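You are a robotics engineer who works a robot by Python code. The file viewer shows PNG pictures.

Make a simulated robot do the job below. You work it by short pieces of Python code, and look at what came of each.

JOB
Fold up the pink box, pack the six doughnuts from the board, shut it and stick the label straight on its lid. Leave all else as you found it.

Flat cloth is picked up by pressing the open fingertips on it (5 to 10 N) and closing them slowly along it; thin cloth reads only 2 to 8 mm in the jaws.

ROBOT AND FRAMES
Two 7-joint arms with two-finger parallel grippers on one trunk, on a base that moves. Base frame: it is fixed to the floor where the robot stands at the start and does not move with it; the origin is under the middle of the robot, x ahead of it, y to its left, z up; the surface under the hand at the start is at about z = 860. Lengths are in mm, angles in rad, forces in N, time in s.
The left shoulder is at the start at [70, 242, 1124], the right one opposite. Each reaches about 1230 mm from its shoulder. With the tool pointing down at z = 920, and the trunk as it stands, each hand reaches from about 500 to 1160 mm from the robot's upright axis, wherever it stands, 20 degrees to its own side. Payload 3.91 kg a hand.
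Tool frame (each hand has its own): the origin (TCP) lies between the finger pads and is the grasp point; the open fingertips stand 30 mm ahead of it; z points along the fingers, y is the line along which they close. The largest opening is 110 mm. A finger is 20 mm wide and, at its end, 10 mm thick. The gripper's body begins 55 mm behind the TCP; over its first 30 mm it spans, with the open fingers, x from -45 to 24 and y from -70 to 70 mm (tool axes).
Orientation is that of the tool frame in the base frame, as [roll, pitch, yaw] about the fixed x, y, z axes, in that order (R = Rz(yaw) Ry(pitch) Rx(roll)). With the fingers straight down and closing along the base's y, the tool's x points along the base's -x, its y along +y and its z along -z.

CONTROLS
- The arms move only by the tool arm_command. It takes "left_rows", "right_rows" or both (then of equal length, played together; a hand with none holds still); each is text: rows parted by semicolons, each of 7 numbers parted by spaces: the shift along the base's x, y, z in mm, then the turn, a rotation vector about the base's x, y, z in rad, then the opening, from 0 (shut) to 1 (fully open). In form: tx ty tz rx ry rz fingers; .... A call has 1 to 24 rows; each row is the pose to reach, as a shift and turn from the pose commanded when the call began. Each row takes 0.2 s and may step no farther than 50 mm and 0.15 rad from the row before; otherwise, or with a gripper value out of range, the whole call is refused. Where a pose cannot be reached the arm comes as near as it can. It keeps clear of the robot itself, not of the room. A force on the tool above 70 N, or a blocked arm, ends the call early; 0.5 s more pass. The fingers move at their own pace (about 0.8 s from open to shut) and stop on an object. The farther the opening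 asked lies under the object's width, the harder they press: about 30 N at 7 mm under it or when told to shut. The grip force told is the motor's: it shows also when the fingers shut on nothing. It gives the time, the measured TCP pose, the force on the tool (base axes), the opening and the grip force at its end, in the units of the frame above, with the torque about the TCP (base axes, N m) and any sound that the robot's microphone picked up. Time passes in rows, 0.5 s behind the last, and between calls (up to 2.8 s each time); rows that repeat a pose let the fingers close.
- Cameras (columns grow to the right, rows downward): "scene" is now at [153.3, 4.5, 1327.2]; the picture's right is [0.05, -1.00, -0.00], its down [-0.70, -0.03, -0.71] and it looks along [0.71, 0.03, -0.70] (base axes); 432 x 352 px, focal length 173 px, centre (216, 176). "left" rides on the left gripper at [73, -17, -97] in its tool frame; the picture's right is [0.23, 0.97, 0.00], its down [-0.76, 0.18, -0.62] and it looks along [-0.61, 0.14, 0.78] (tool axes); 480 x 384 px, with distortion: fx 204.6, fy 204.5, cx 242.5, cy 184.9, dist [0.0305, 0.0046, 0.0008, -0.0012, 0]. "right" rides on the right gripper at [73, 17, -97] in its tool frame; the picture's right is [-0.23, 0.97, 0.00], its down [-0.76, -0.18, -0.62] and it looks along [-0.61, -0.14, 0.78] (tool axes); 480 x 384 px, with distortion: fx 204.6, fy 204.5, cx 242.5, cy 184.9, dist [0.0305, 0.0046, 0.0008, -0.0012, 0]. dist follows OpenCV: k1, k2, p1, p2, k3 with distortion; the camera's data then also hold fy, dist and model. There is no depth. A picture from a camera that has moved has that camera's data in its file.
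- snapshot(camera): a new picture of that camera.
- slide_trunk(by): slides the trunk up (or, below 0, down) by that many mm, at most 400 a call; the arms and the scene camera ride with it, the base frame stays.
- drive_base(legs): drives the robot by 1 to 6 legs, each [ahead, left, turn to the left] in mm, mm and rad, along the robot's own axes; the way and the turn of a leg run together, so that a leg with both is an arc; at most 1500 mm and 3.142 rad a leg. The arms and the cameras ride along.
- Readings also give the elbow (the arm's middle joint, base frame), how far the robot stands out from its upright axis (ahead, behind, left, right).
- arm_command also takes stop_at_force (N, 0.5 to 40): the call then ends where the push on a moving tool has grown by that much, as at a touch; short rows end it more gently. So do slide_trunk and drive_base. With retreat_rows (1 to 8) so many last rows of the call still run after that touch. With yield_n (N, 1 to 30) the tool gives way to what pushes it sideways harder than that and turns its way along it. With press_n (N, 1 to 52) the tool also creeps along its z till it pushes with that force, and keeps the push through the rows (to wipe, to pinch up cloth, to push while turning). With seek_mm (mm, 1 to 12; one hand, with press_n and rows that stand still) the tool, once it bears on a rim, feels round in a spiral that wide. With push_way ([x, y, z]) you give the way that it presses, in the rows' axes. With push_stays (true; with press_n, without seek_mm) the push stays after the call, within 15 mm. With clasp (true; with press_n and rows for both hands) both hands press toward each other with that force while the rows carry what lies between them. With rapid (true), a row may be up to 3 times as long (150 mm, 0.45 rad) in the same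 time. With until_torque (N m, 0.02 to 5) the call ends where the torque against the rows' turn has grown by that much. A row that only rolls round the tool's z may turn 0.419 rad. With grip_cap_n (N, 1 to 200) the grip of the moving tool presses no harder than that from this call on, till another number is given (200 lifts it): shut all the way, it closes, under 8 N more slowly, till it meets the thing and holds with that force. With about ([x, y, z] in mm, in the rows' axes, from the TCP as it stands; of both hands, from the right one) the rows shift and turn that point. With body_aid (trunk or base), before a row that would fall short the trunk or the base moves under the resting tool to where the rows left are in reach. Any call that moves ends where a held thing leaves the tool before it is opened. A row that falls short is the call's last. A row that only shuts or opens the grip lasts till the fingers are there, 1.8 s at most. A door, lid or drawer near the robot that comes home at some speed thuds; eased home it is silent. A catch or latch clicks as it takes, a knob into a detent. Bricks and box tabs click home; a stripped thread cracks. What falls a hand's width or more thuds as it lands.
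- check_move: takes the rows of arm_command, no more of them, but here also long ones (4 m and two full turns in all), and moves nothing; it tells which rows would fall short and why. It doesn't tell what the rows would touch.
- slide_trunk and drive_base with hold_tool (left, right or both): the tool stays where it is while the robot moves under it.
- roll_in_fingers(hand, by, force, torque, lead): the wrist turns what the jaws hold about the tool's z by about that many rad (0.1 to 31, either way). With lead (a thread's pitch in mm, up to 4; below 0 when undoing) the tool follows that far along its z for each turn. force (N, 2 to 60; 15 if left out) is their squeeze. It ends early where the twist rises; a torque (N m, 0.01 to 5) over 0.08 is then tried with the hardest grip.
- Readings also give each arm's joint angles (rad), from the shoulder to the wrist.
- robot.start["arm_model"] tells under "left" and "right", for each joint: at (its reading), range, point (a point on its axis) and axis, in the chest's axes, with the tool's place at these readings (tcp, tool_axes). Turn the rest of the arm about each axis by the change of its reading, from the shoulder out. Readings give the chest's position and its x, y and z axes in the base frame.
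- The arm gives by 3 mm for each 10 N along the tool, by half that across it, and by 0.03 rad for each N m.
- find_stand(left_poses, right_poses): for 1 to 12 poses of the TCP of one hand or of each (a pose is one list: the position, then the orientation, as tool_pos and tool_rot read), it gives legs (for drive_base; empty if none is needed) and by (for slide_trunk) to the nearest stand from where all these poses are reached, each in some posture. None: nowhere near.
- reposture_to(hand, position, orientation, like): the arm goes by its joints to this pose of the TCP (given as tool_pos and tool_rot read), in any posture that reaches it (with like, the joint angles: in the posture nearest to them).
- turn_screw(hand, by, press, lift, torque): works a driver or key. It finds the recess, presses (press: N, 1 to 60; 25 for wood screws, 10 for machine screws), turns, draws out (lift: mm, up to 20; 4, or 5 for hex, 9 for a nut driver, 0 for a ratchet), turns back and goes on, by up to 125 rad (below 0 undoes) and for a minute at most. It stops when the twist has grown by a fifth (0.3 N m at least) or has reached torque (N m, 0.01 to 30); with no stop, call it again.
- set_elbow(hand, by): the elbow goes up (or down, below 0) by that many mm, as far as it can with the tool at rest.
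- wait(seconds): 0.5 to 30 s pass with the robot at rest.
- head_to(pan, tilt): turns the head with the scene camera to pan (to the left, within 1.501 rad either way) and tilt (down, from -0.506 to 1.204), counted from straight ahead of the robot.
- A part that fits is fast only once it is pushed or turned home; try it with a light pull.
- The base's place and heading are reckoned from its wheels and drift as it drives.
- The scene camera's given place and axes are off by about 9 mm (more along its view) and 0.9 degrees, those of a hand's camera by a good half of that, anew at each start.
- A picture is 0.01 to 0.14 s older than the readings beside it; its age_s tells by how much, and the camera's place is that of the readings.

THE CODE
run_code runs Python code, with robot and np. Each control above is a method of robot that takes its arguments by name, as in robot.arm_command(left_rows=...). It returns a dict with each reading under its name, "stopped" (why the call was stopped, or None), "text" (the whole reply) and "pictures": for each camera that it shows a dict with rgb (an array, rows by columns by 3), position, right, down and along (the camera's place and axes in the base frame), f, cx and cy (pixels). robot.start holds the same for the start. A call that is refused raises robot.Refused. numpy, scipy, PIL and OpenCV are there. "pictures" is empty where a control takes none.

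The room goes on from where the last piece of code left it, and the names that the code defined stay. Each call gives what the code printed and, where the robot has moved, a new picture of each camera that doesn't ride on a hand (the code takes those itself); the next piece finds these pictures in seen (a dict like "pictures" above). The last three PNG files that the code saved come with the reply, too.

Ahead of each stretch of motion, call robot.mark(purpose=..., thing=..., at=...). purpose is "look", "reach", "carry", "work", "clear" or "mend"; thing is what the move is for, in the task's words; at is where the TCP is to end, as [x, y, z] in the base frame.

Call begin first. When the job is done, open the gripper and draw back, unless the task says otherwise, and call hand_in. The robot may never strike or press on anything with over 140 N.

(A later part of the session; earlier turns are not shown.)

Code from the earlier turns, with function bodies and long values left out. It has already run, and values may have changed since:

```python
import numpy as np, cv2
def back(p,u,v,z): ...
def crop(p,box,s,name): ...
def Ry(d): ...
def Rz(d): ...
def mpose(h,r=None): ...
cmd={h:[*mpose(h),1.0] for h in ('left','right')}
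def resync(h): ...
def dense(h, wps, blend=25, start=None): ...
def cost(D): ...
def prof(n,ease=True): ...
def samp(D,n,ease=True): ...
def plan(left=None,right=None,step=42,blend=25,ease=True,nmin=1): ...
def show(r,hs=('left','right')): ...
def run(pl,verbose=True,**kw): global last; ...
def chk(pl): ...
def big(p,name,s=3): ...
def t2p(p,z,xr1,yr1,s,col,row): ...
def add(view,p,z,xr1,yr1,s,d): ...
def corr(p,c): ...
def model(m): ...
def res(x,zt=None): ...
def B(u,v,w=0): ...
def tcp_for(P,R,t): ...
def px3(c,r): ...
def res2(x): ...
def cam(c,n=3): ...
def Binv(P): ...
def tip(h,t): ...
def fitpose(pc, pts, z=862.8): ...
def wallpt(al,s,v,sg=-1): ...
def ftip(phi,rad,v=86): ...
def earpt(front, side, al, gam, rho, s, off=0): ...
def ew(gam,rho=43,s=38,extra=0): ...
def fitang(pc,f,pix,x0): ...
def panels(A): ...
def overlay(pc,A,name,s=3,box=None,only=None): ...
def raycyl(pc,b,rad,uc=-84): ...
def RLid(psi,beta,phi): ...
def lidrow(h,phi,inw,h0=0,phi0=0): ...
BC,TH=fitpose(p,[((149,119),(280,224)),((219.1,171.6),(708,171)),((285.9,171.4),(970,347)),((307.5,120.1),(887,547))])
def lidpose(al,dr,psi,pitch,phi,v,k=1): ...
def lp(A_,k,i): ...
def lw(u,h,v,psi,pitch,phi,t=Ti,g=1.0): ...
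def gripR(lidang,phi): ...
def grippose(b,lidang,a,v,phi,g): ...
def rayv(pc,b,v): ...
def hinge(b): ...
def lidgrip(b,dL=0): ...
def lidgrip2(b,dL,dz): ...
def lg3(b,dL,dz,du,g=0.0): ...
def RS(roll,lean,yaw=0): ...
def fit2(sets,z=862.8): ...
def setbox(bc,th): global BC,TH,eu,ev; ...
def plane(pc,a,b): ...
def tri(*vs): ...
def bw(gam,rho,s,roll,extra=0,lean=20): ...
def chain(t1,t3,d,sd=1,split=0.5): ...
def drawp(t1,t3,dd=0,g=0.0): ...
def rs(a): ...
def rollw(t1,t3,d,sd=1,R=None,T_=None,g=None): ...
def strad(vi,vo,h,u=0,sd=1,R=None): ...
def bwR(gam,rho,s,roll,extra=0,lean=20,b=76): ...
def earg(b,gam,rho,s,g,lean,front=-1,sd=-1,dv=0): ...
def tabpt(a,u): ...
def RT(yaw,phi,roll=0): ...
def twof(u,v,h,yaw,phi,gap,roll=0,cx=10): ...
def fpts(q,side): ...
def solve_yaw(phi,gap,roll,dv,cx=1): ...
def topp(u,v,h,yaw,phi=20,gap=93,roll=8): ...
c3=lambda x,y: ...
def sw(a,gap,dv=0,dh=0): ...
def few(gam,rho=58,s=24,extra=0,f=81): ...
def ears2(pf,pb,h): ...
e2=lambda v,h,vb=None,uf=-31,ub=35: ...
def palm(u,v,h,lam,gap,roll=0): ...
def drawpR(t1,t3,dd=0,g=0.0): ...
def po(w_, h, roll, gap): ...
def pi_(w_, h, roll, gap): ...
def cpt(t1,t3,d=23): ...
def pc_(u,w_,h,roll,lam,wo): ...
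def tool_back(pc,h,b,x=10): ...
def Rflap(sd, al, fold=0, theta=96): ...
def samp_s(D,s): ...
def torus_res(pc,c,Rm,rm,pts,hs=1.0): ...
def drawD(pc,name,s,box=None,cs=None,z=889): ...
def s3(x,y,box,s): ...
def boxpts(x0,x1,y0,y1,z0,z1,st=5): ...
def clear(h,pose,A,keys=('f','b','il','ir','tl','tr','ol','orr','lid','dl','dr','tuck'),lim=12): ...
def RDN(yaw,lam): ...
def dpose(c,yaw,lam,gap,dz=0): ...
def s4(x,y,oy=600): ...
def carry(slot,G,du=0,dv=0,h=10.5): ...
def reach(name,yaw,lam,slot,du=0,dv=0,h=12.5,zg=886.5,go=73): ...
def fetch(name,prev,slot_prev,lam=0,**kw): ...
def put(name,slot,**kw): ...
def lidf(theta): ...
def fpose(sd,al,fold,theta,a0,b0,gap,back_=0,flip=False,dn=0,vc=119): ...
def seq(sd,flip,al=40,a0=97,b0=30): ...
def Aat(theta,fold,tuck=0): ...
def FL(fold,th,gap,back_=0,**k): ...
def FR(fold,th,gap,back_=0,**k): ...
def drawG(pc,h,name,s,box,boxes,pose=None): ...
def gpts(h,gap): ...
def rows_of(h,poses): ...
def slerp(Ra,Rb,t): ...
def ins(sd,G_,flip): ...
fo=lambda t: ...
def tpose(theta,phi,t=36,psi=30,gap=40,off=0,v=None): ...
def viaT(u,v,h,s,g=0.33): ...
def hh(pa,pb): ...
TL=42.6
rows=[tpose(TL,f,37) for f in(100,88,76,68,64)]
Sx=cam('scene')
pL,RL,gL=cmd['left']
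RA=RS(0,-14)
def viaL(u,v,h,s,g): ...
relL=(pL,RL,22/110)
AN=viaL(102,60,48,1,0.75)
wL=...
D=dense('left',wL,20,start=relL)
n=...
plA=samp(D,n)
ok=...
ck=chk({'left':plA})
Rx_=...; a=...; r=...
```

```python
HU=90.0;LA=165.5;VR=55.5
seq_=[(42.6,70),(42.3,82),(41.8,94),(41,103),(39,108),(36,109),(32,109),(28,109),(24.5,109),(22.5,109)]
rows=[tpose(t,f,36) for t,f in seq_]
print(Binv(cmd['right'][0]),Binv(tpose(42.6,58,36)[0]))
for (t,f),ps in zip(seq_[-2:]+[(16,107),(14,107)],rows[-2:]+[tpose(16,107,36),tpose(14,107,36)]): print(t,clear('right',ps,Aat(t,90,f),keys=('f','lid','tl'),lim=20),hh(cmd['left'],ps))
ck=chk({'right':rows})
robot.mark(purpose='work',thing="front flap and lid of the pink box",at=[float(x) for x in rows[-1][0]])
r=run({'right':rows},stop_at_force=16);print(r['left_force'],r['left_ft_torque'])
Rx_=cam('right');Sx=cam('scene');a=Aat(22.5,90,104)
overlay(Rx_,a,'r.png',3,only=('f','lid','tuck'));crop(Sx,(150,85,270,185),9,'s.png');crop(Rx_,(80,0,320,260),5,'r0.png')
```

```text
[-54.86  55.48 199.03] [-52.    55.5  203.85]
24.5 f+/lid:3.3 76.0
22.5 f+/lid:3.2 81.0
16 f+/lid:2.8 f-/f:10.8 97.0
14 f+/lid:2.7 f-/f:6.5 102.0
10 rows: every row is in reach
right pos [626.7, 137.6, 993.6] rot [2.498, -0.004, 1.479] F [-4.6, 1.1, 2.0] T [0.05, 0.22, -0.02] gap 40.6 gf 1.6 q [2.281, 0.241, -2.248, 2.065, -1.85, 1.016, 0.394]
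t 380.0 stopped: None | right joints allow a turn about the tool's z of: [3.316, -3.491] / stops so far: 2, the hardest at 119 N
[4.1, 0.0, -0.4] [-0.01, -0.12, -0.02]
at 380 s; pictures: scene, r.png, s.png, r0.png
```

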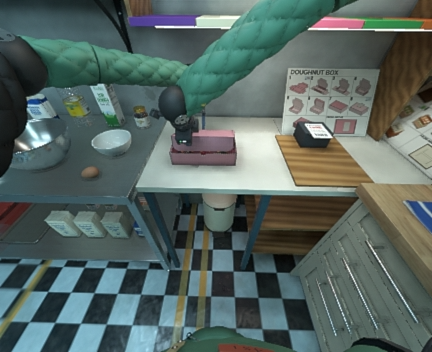

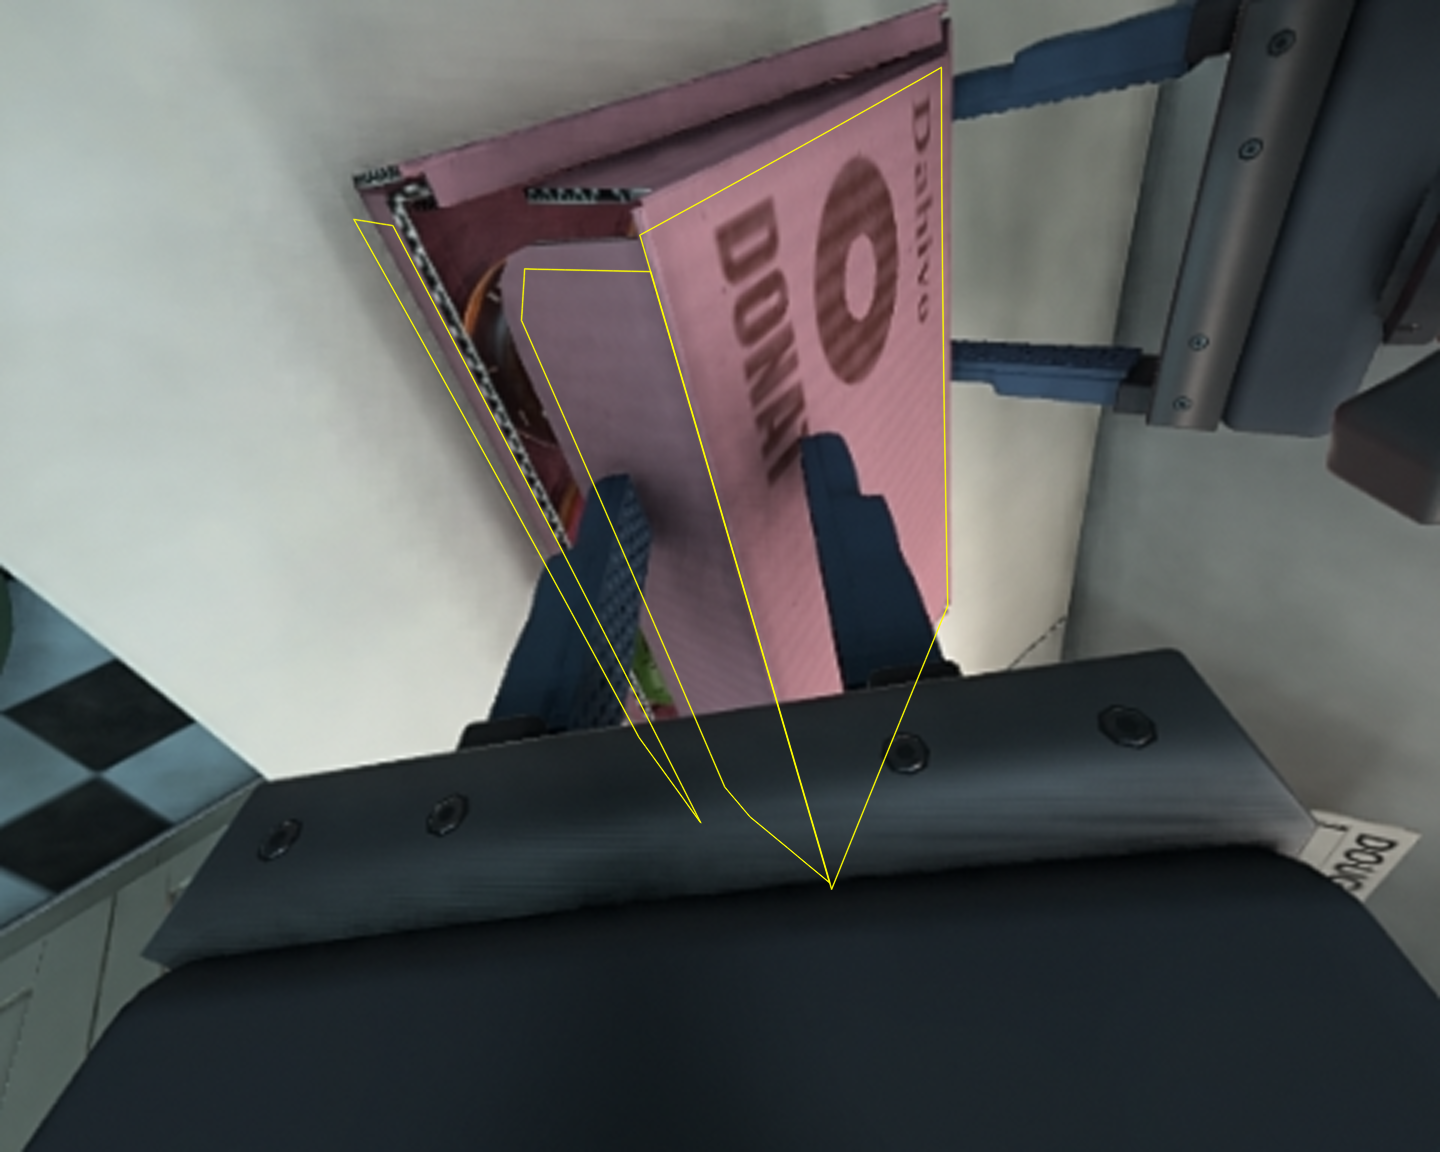

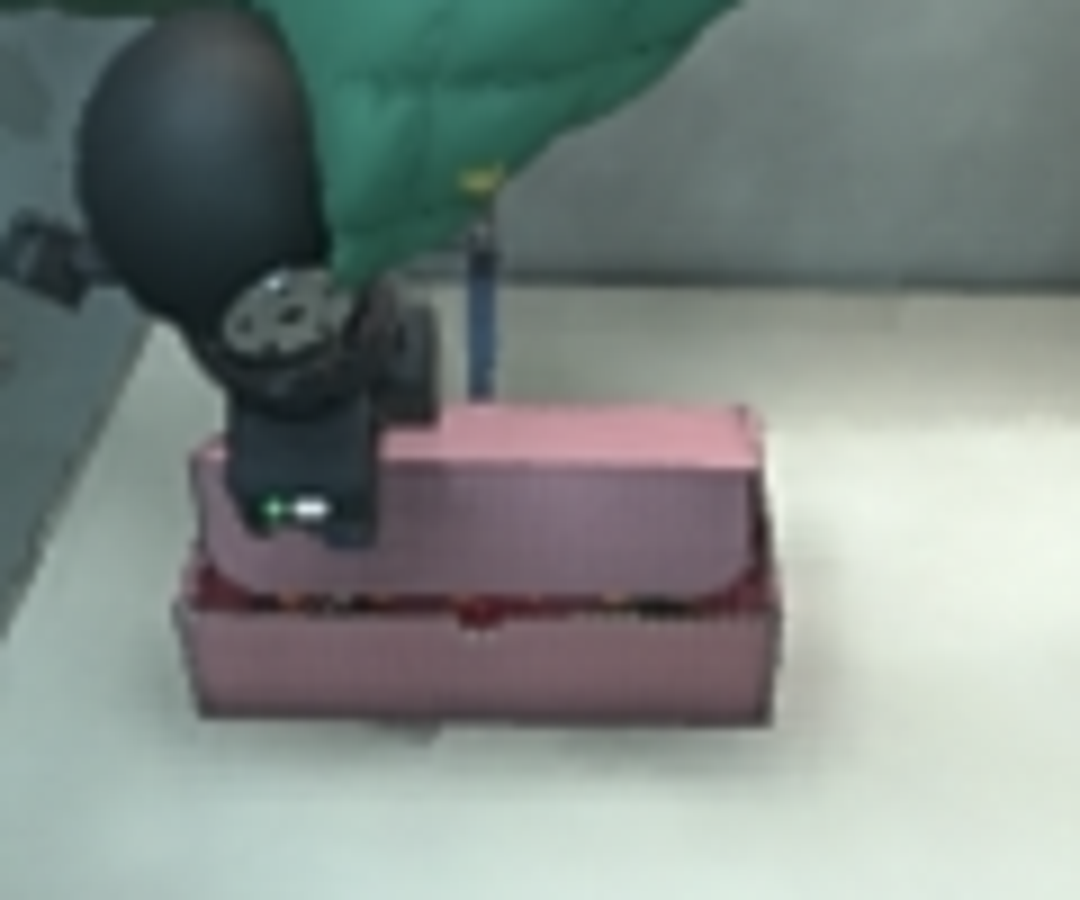

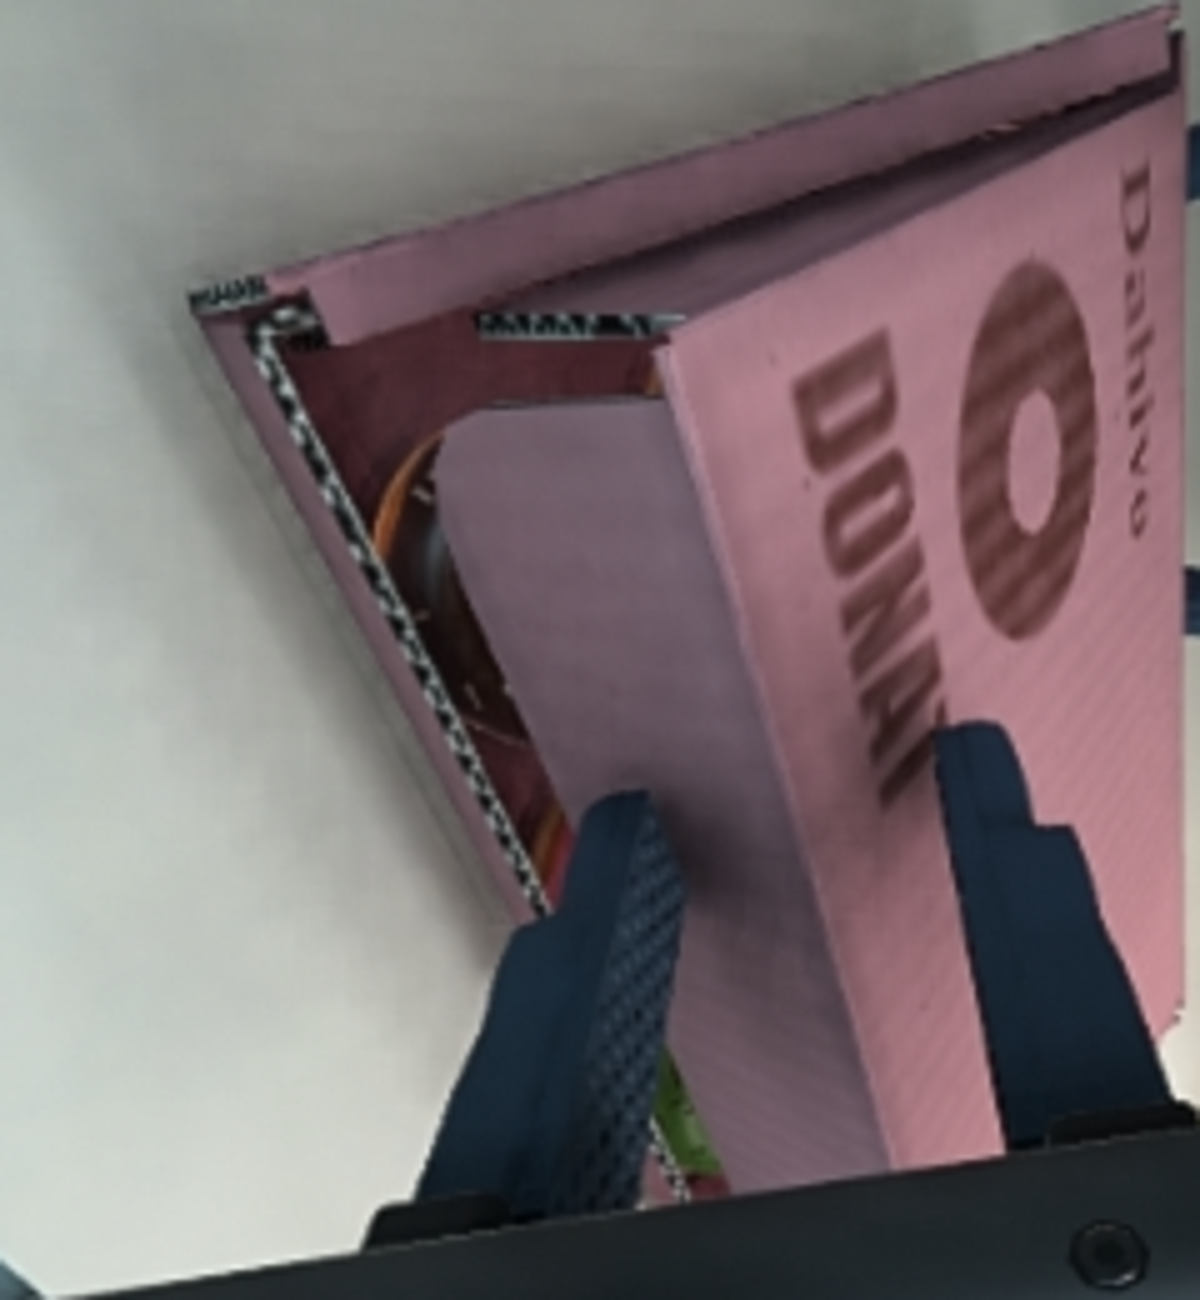

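```python
def upose(theta,pitch,gap,a=137.5,n0=-3.0,v=None):
    q0,d,n=lidf(theta);p=np.radians(pitch);z=np.array([np.cos(p),0,-np.sin(p)]);m=np.array([-np.sin(p),0,-np.cos(p)]);x=np.array([0,1.,0]);y=np.cross(z,x)
    U=q0+a*d+n0*n+(VR if v is None else v)*x
    return (B(*(U+gap/2*m-30*z)),Rz(TH)@np.column_stack([x,y,z]),gap/110)
e=tpose(14.5,106,36);q0,d,n=lidf(14.5);Ub=Binv(e[0]+e[1]@[0,20*np.sign((Rz(-TH)@e[1])[2,1]),30])-q0;print('upper tip',Ub@d,Ub@n)
aU,nU=Ub@d,Ub@n
rows1=[tpose(20.5,108.5,36),tpose(17.5,107.5,36),tpose(14.5,106,36)]
robot.mark(purpose='work',thing="front flap and lid of the pink box",at=[float(x) for x in upose(0,80,58)[0]])
r=run({'right':rows1},stop_at_force=12);print(r['left_force'])
Rx_=cam('right');crop(Rx_,(60,0,340,260),4,'r0.png')
Sx=cam('scene');crop(Sx,(150,85,270,185),8,'s.png')
rows2=[upose(t,p,g,aU,nU) for t,p,g in((14,52,40),(13.2,60,40),(12,68,46),(9.5,75,52),(6.5,80,58),(3.5,80,58),(1,80,58))]
for ps,t in zip(rows2,(14,13.2,12,9.5,6.5,3.5,1)): print(t,clear('right',ps,Aat(t,90,95),keys=('f','lid','tl'),lim=20),hh(cmd['left'],ps))
```

```text
upper tip 137.41134868928958 -3.12288345524329
right pos [616.7, 137.3, 970.3] rot [2.358, -0.004, 1.48] F [-5.1, -0.7, 1.0] T [0.0, 0.18, -0.02] gap 40.6 gf 1.0 q [2.222, 0.23, -2.241, 2.122, -2.075, 1.133, 0.562]
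t 381.4 stopped: None | right joints allow a turn about the tool's z of: [3.316, -3.84] / stops so far: 2, the hardest at 119 N
[5.1, -0.1, -0.1]
14 f+/lid:2.6 f-/f:6.7 f-/lid:18.3 90.0
13.2 f+/lid:2.6 f-/f:9.4 f-/lid:15.5 77.0
12 f+/lid:2.6 f-/f:13.3 f-/lid:19.1 67.0
9.5 f+/lid:2.5 f-/f:15.0 59.0
6.5 f+/lid:2.4 f-/f:18.5 57.0
3.5 f+/lid:2.3 f-/f:17.0 59.0
1 f+/lid:2.2 f-/f:17.3 60.0
at 381 s; pictures: scene, r0.png, s.png
```

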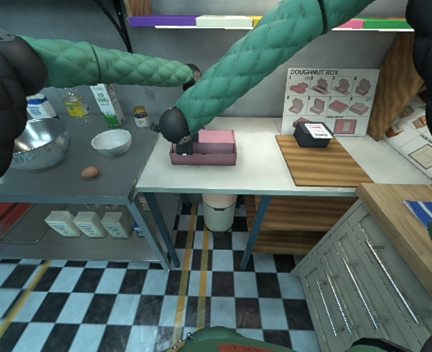

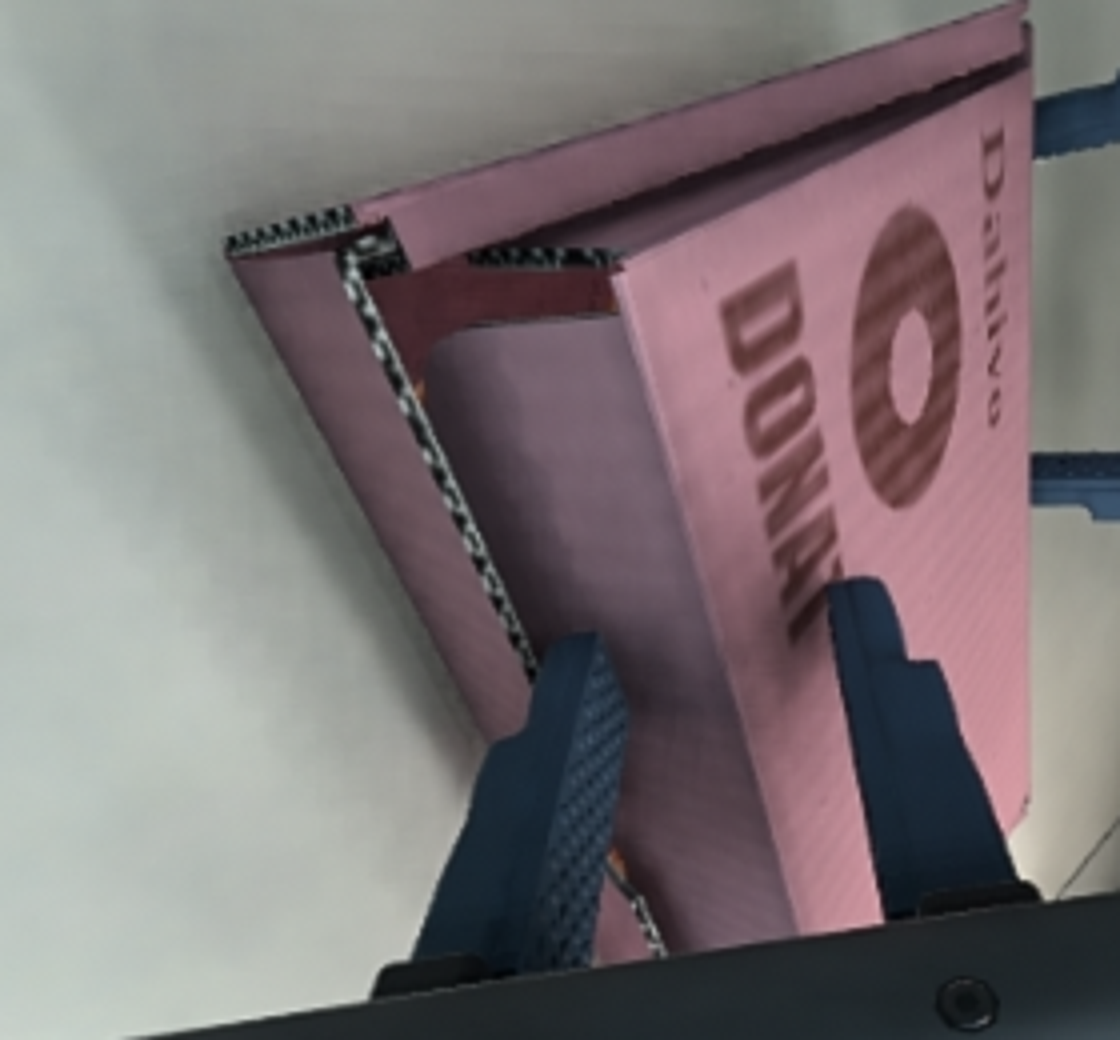

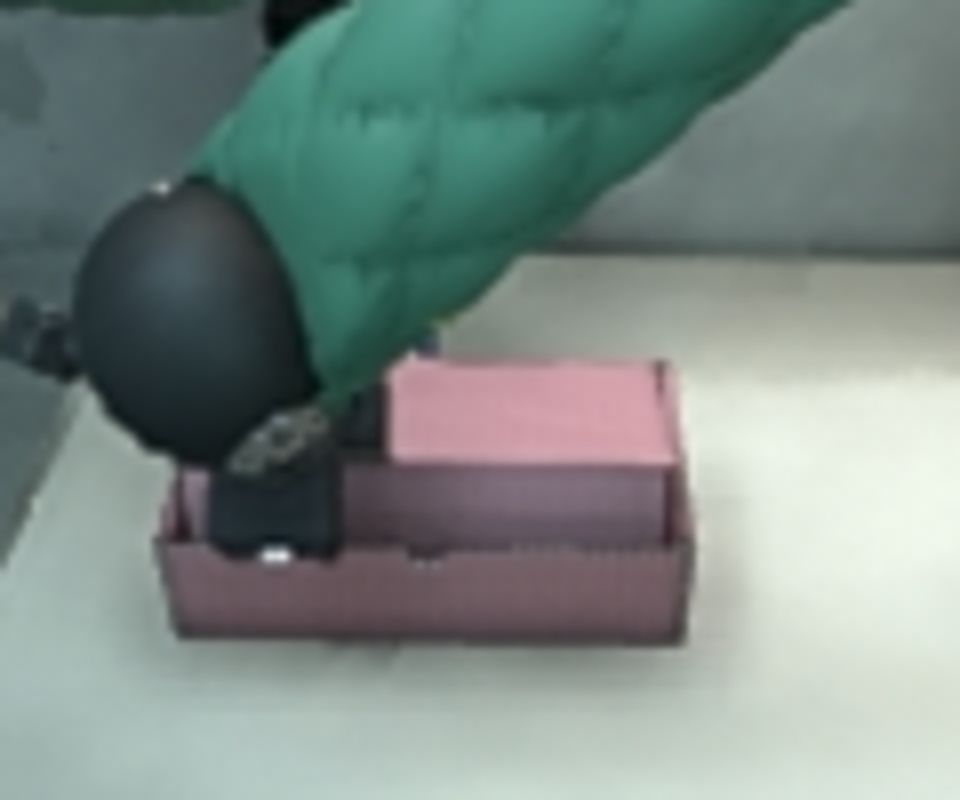

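```python
r=run({'right':rows2+[upose(-0.5,80,58,aU,nU),upose(-1.8,80,58,aU,nU)]},stop_at_force=14);print(r['left_force'])
print(Binv(tip('right',(0,29*np.sign((Rz(-TH)@mpose('right')[1])[2,1]),30))))
Rx_=cam('right');crop(Rx_,(0,0,480,384),3,'r0.png')
Sx=cam('scene');crop(Sx,(150,85,270,185),8,'s.png');Lx=cam('left');crop(Lx,(0,0,480,260),3,'l.png')
```

```text
right pos [614.0, 136.9, 953.6] rot [2.969, 0.001, 1.475] F [-2.5, -0.6, 5.3] T [-0.04, -0.12, -0.02] gap 58.2 gf 0.2 q [2.11, 0.325, -2.129, 1.923, -1.375, 1.073, -0.019]
t 383.7 stopped: None | right joints allow a turn about the tool's z of: [3.316, -2.967] / stops so far: 2, the hardest at 119 N
[-0.9, 0.1, -0.3]
[-48.11  52.75  66.23]
at 384 s; pictures: scene, r0.png, s.png, l.png
```

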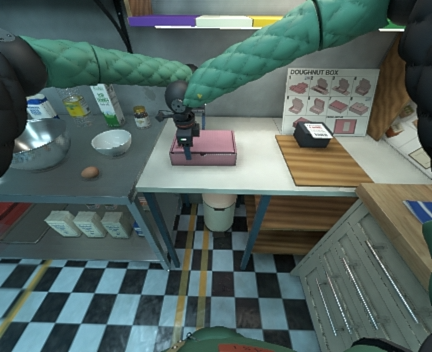

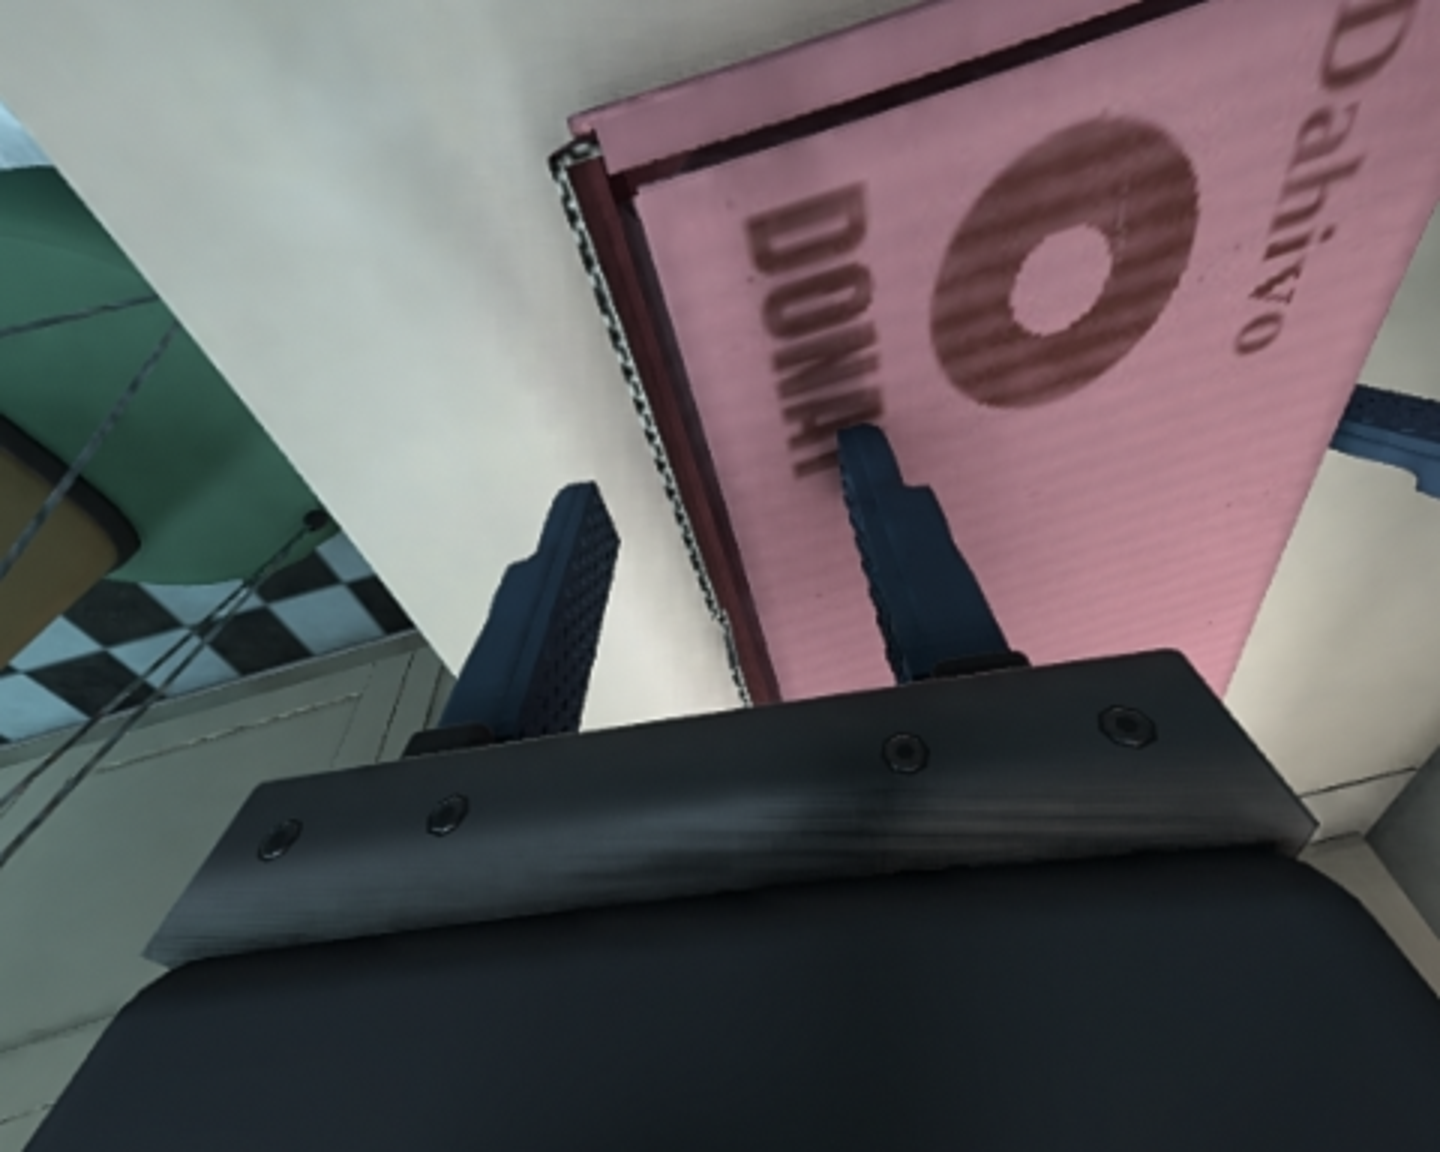

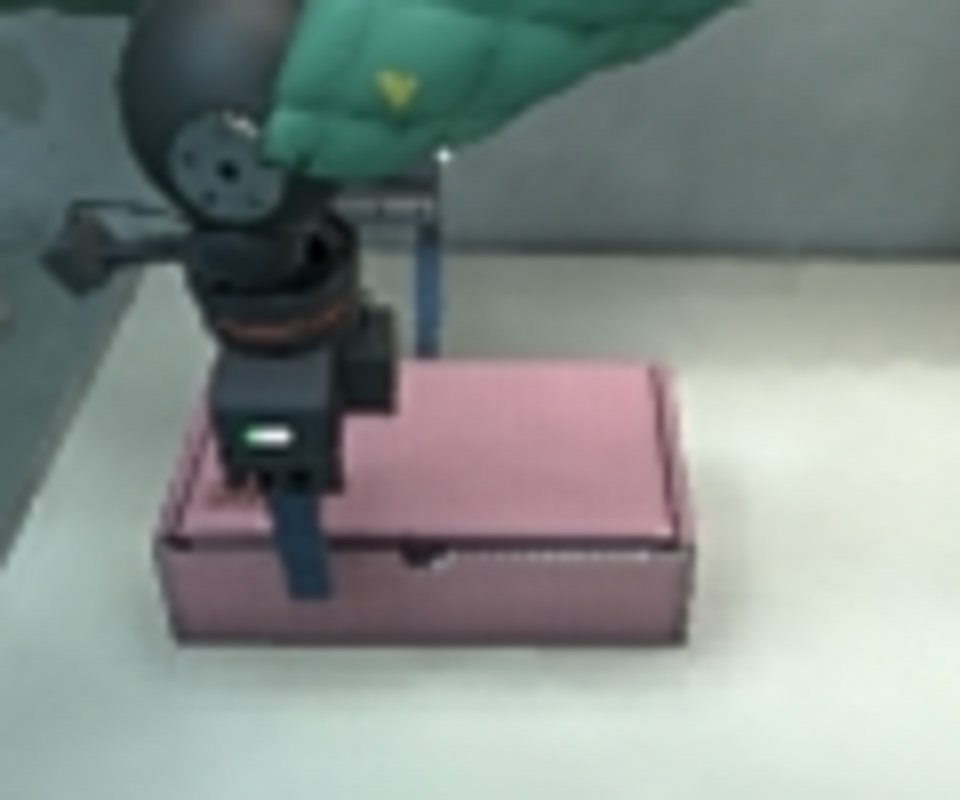

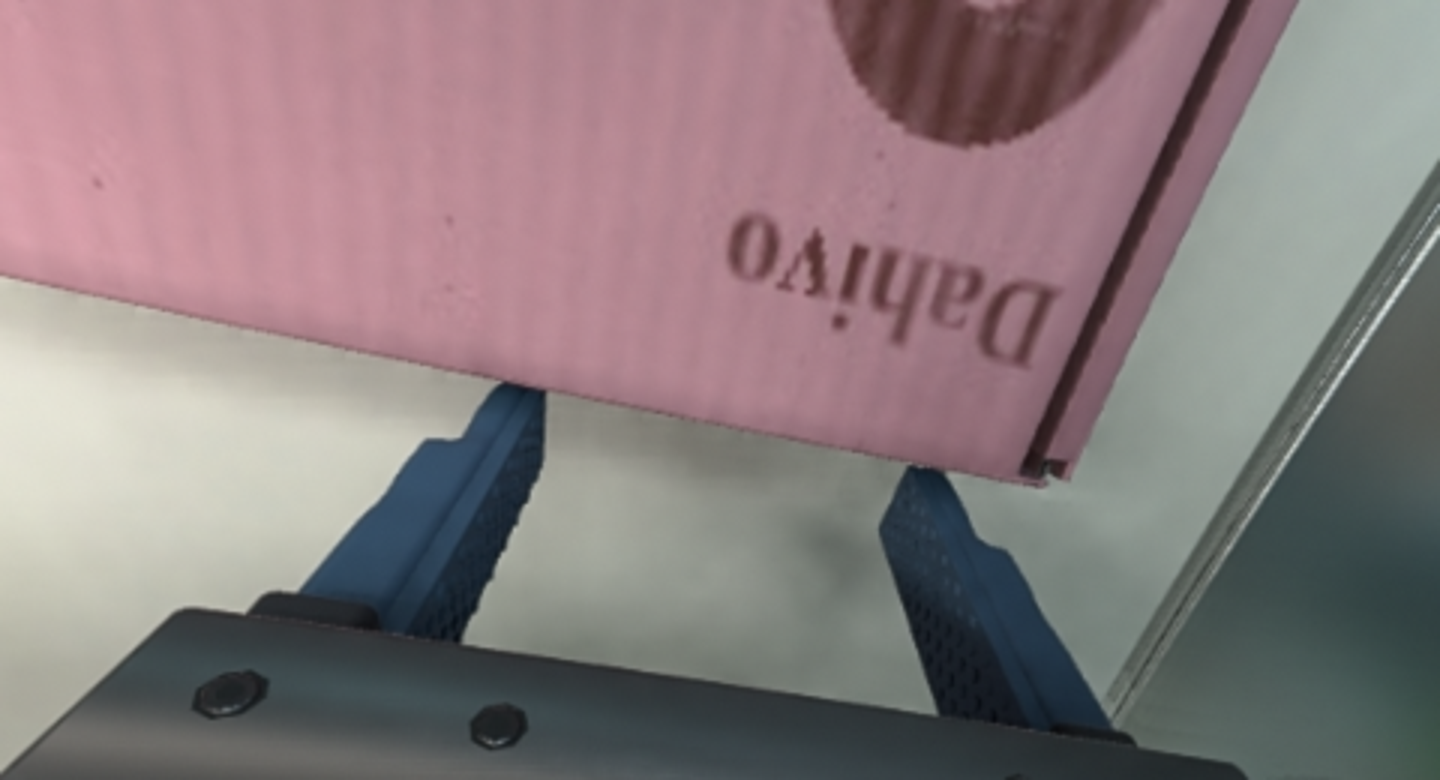

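```python
r=run({'right':[upose(t,80,58,aU,nU) for t in(-2.6,-3.4,-4.2)]},stop_at_force=6)
print(Binv(tip('right',(0,29*np.sign((Rz(-TH)@mpose('right')[1])[2,1]),30))))
Rx_=cam('right');crop(Rx_,(120,0,440,260),4,'r0.png')
Sx=cam('scene',8);crop(Sx,(270,55,390,195),9,'s.png')
```

```text
right pos [614.3, 137.5, 945.6] rot [2.967, 0.0, 1.47] F [-1.6, -0.4, 5.7] T [-0.08, -0.13, -0.05] gap 58.1 gf 0.0 q [2.103, 0.323, -2.133, 1.923, -1.384, 1.068, -0.014]
t 384.7 stopped: None | right joints allow a turn about the tool's z of: [3.316, -2.967] / stops so far: 2, the hardest at 119 N
[-47.82  53.23  58.29]
at 385 s; pictures: scene, r0.png, s.png
```

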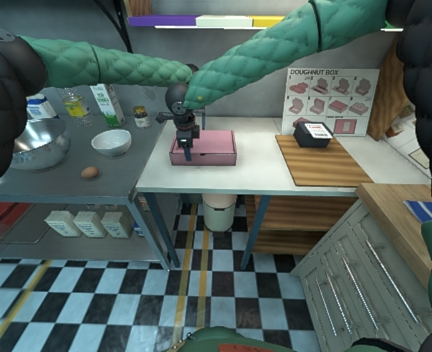

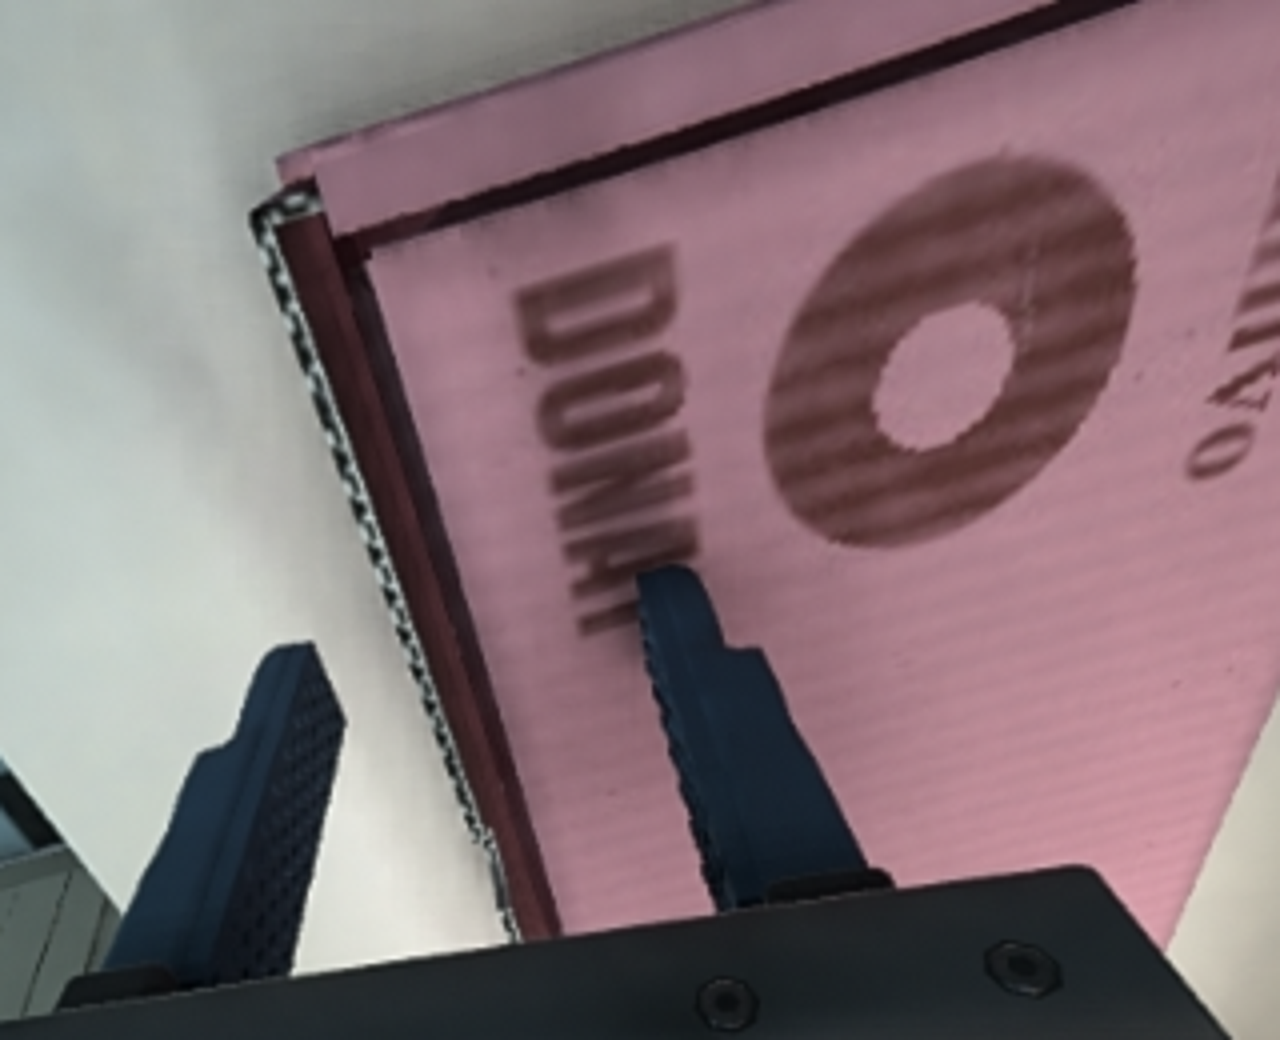

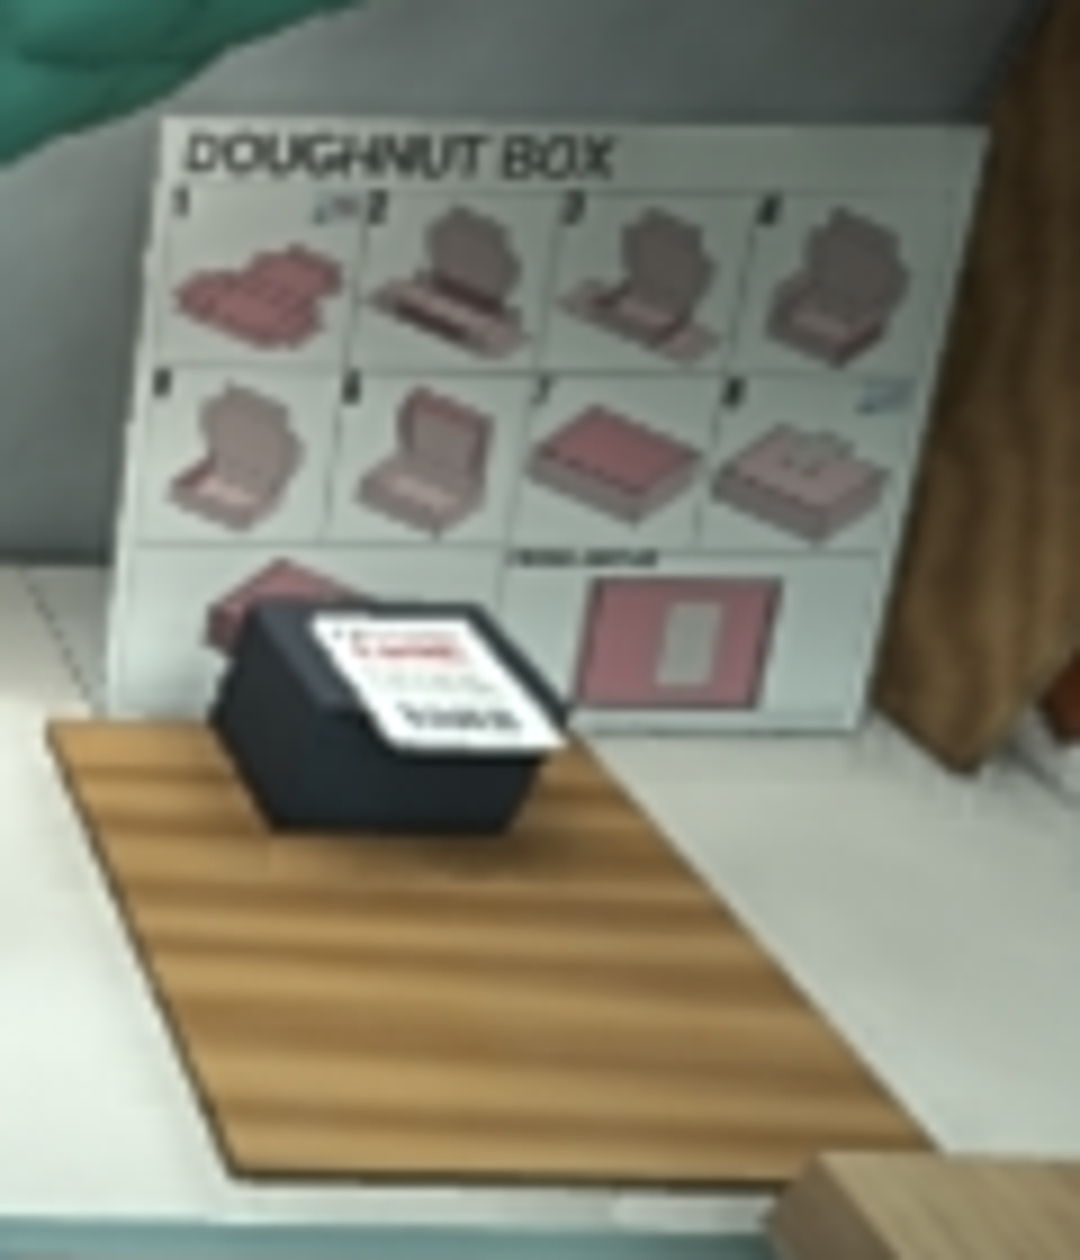

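```python
SL1=Sx
cs={k:back(Sx,*px3(*s3(*b,(270,55),9)),947) for k,b in dict(BL=(308,618),BR=(472,618),FR=(570,747),FL=(395,749)).items()}
for k,c in cs.items(): print(k,c.round(1))
print(np.linalg.norm(cs['FL']-cs['FR']),np.linalg.norm(cs['FL']-cs['BL']),np.degrees(np.arctan2(*(cs['BL']-cs['FL'])[1::-1])),np.degrees(np.arctan2(*(cs['FL']-cs['FR'])[1::-1]))-90)
def RH(yaw,pitch,side=1):
    p=np.radians(pitch);z=np.array([np.cos(p),0,-np.sin(p)]);x=np.array([0,side*1.,0]);return Rz(yaw)@np.column_stack([x,np.cross(z,x),z])
print((RH(-6,12)@[73,17,-97]).round(0))
LF=(cs['FL']+cs['FR'])/2
p0,R0_,_=cmd['right']
for side in(1,-1):
  for pit in(12,20):
    R=RH(-6,pit,side);Rm=slerp(R0_,R,0.5) if side==1 else RH(-6,46,1)@Rz(-90)
    poses=[(p0+[0,0,50],R0_,.3),(tcp_for([620,-150,1010],Rm,(0,0,30)),Rm,.3),(tcp_for(LF+[-35,4,0],R,(0,0,30)),R,.3),(tcp_for(LF+[15,0,0],R,(0,0,30)),R,.3),(tcp_for(LF+[0,0,50],R,(0,0,30)),R,0),(tcp_for(B(-35,-19,120),R,(0,0,30)),R,0),(tcp_for(B(-35,-19,72),R,(0,0,30)),R,0),(tcp_for(B(-75,-19,72),R,(0,0,30)),R,0)]
    print(side,pit,robot.check_move(right_rows=rows_of('right',poses))['text'])
```

```text
BL [ 766.2 -382.   947. ]
BR [ 759.3 -465.4  947. ]
FR [ 638.7 -445.1  947. ]
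FL [ 643.7 -365.2  947. ]
80.11677378803563 123.65669053148277 -7.830948965211788 -3.600051705073298
[-83.  82.  37.]
1 12 right hand would fall short: row 3, 6, 7, 8 (row 3: joint 5 at its end (1 is at the shoulder); short by 83.0 mm and 0.192 rad; another posture of the arm reaches the last pose; with body_aid the robot looks for a place from which the rows are in reach)
1 20 right hand would fall short: row 3, 6 (row 3: joint 5 at its end (1 is at the shoulder); short by 22.0 mm and 0.052 rad; another posture of the arm reaches the last pose; with body_aid the robot looks for a place from which the rows are in reach)
-1 12 right hand would fall short: row 3, 4, 5, 6 (row 3: joint 5 at its end (1 is at the shoulder); short by 95.0 mm and 0.628 rad; another posture of the arm reaches the last pose; with body_aid the robot looks for a place from which the rows are in reach)
-1 20 right hand would fall short: row 3, 4, 5, 6 (row 3: joint 5, 7 at its end (1 is at the shoulder); short by 42.0 mm and 0.279 rad; another posture of the arm reaches the last pose; with body_aid the robot looks for a place from which the rows are in reach)
at 385 s; pictures: scene
```

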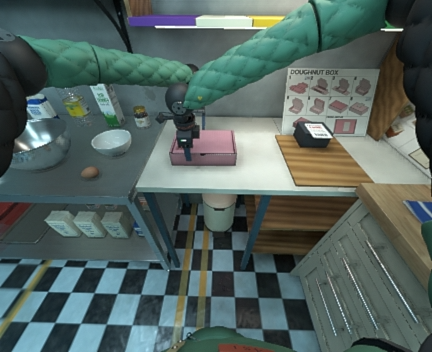

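```python
def lab_poses(R,dz=0):
    o=np.array([0,0,dz])
    return [(tcp_for(P+o,R,(0,0,30)),R,.3) for P in(LF+[-35,4,0],LF+[15,0,0],LF+[0,0,50],B(-45,-19,120),B(-45,-19,72),B(-85,-19,72))]
for dz in(80,130,180):
    R=RH(-6,12,1);Rm=slerp(R0_,R,0.5)
    poses=[(p0+[0,0,50+dz],R0_,.3),(tcp_for([620,-150,1010+dz],Rm,(0,0,30)),Rm,.3)]+lab_poses(R,dz)
    print(dz,robot.check_move(right_rows=rows_of('right',poses))['text'])
pl_,Rl_,_=cmd['left'];R=RH(-6,12,1);Rm=slerp(Rl_,R,0.5)
poses=[(pl_+[0,0,70],Rl_,.3),(tcp_for([640,-100,1010],Rm,(0,0,30)),Rm,.3)]+lab_poses(R)
print('left',robot.check_move(left_rows=rows_of('left',poses))['text'])
```

```text
80 right hand would fall short: row 3, 6 (row 3: joint 5 at its end (1 is at the shoulder); short by 22.0 mm and 0.052 rad; another posture of the arm reaches the last pose; with body_aid the robot looks for a place from which the rows are in reach)
130 every row is in reach
180 every row is in reach
left left hand would fall short: row 2, 3, 4, 5, 6, 7, 8 (row 2: the arm would meet the other arm; short by 136.0 mm and 0.489 rad; another posture of the arm reaches the last pose; with body_aid the robot looks for a place from which the rows are in reach)
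at 385 s; pictures: scene
```

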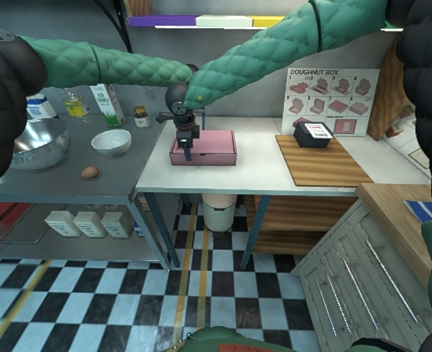

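```python
DZ=160
RLb=RH(-6,12,1);preLab=(tcp_for(LF+[-30,3,DZ],RLb,(0,0,30)),RLb,0.27)
p0,R0_,_=cmd['right'];pl_,Rl_,gl_=cmd['left']
RV_=RS(0,-22);viewL=(tcp_for(B(45,-19,132),RV_,(0,0,30)),RV_,0.95)
Rm=slerp(R0_,RLb,0.45)
wR=[(p0+[-3,0,45],R0_,0.5),(tcp_for([640,-110,1050],Rm,(0,0,30)),Rm,.35),preLab]
wL=[(pl_+[6,0,10],Rl_,gl_),(tcp_for(B(100,45,105),slerp(Rl_,RV_,.5),(0,0,30)),slerp(Rl_,RV_,.5),.85),viewL]
pl=plan(left=wL,right=wR,step=44,blend=20)
for a,b in zip(pl['left'],pl['right']): print(Binv(a[0]+a[1]@[0,0,30]).round(0),clear('left',a,Aat(0,90,90),keys=('b','lid'),lim=10),(a[0]+a[1]@[0,0,-190]).round(0),'|',(b[0]+b[1]@[0,0,30]).round(0),hh(a,b))
ck=chk(pl)
o=np.array([0,0,DZ])
print(robot.check_move(left_rows=rows_of('left',[(pl_+o,Rl_,1),(viewL[0]+o,RV_,1),(tcp_for(B(45,-19,62)+o,RS(0,-10),(0,0,30)),RS(0,-10),1),(tcp_for(B(-55,-19,62)+o,RS(0,-10),(0,0,30)),RS(0,-10),1)]))['text'])
```

```text
[105.  60.  53.] f+/b:6.5 f+/lid:8.0 f-/b:6.5 f-/lid:8.0 [ 853.  121. 1129.] | [619. 139. 937.] 63.0
[106.  58.  63.] f+/b:7.2 f+/lid:7.2 f-/b:7.2 f-/lid:7.2 [ 856.  119. 1138.] | [620. 115. 968.] 65.0
[105.  56.  73.]  [ 858.  116. 1148.] | [624.  73. 983.] 68.0
[104.  52.  83.]  [ 859.  113. 1157.] | [627.  32. 998.] 82.0
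[102.  49.  93.]  [ 860.  109. 1166.] | [ 631.  -10. 1013.] 109.0
[ 98.  43. 101.]  [ 859.  104. 1174.] | [ 635.  -51. 1028.] 128.0
[ 93.  36. 108.]  [ 855.   97. 1179.] | [ 639.  -93. 1044.] 142.0
[ 86.  29. 112.]  [ 850.   90. 1183.] | [ 638. -136. 1055.] 165.0
[ 80.  21. 115.]  [ 845.   83. 1185.] | [ 634. -179. 1063.] 192.0
[ 73.  13. 118.]  [ 839.   76. 1188.] | [ 630. -222. 1071.] 222.0
[ 66.   6. 122.]  [ 833.   69. 1190.] | [ 626. -265. 1079.] 252.0
[ 60.  -2. 125.]  [ 828.   61. 1193.] | [ 622. -308. 1088.] 284.0
[ 53. -10. 128.]  [ 822.   54. 1196.] | [ 617. -351. 1097.] 316.0
[ 48. -16. 131.]  [ 818.   48. 1198.] | [ 613. -385. 1103.] 342.0
[ 45. -19. 132.]  [ 815.   45. 1199.] | [ 611. -402. 1107.] 355.0
15 rows: every row is in reach
left hand would fall short: row 4 (row 4: the arm would meet the other arm; short by 20.0 mm and 0.0 rad; the last pose is in reach with the trunk moved by -50.0 mm; with body_aid the robot looks for a place from which the rows are in reach)
at 385 s; pictures: scene
```

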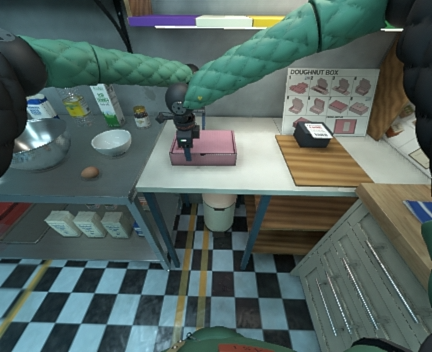

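```python
robot.mark(purpose='reach',thing="label",at=[float(x) for x in preLab[0]-[0,0,DZ]])
r=run(pl);print(r['left_elbow'],r['right_elbow'])
Lx=cam('left');Rx_=cam('right',5);Sx=cam('scene')
overlay(Lx,Aat(0,90,90),'l.png',3,only=('f','lid','tl','tr'));crop(Rx_,(0,0,480,384),3,'r.png');crop(Sx,(150,85,270,185),8,'s.png')
```

```text
left pos [746.0, 49.7, 1022.6] rot [3.138, -0.386, 3.044] F [0.2, 0.5, 0.0] T [-0.02, 0.02, -0.02] gap 104.3 gf 0.0 q [1.915, 0.229, -1.96, 1.274, 2.265, -1.646, 0.826]
right pos [579.7, -400.0, 1113.5] rot [1.785, -0.004, 1.469] F [-0.6, -0.2, 1.1] T [-0.04, -0.04, 0.01] gap 30.1 gf 0.0 q [2.18, 1.614, -2.054, 2.36, -2.721, 0.913, -0.304]
t 389.3 stopped: None | left joints allow a turn about the tool's z of: [3.84, -2.443] / right joints allow a turn about the tool's z of: [3.316, -2.618] / stops so far: 2, the hardest at 119 N
[488.3, 426.4, 1283.3] [0.9, -692.9, 1105.8]
at 389 s; pictures: scene, l.png, r.png, s.png
```

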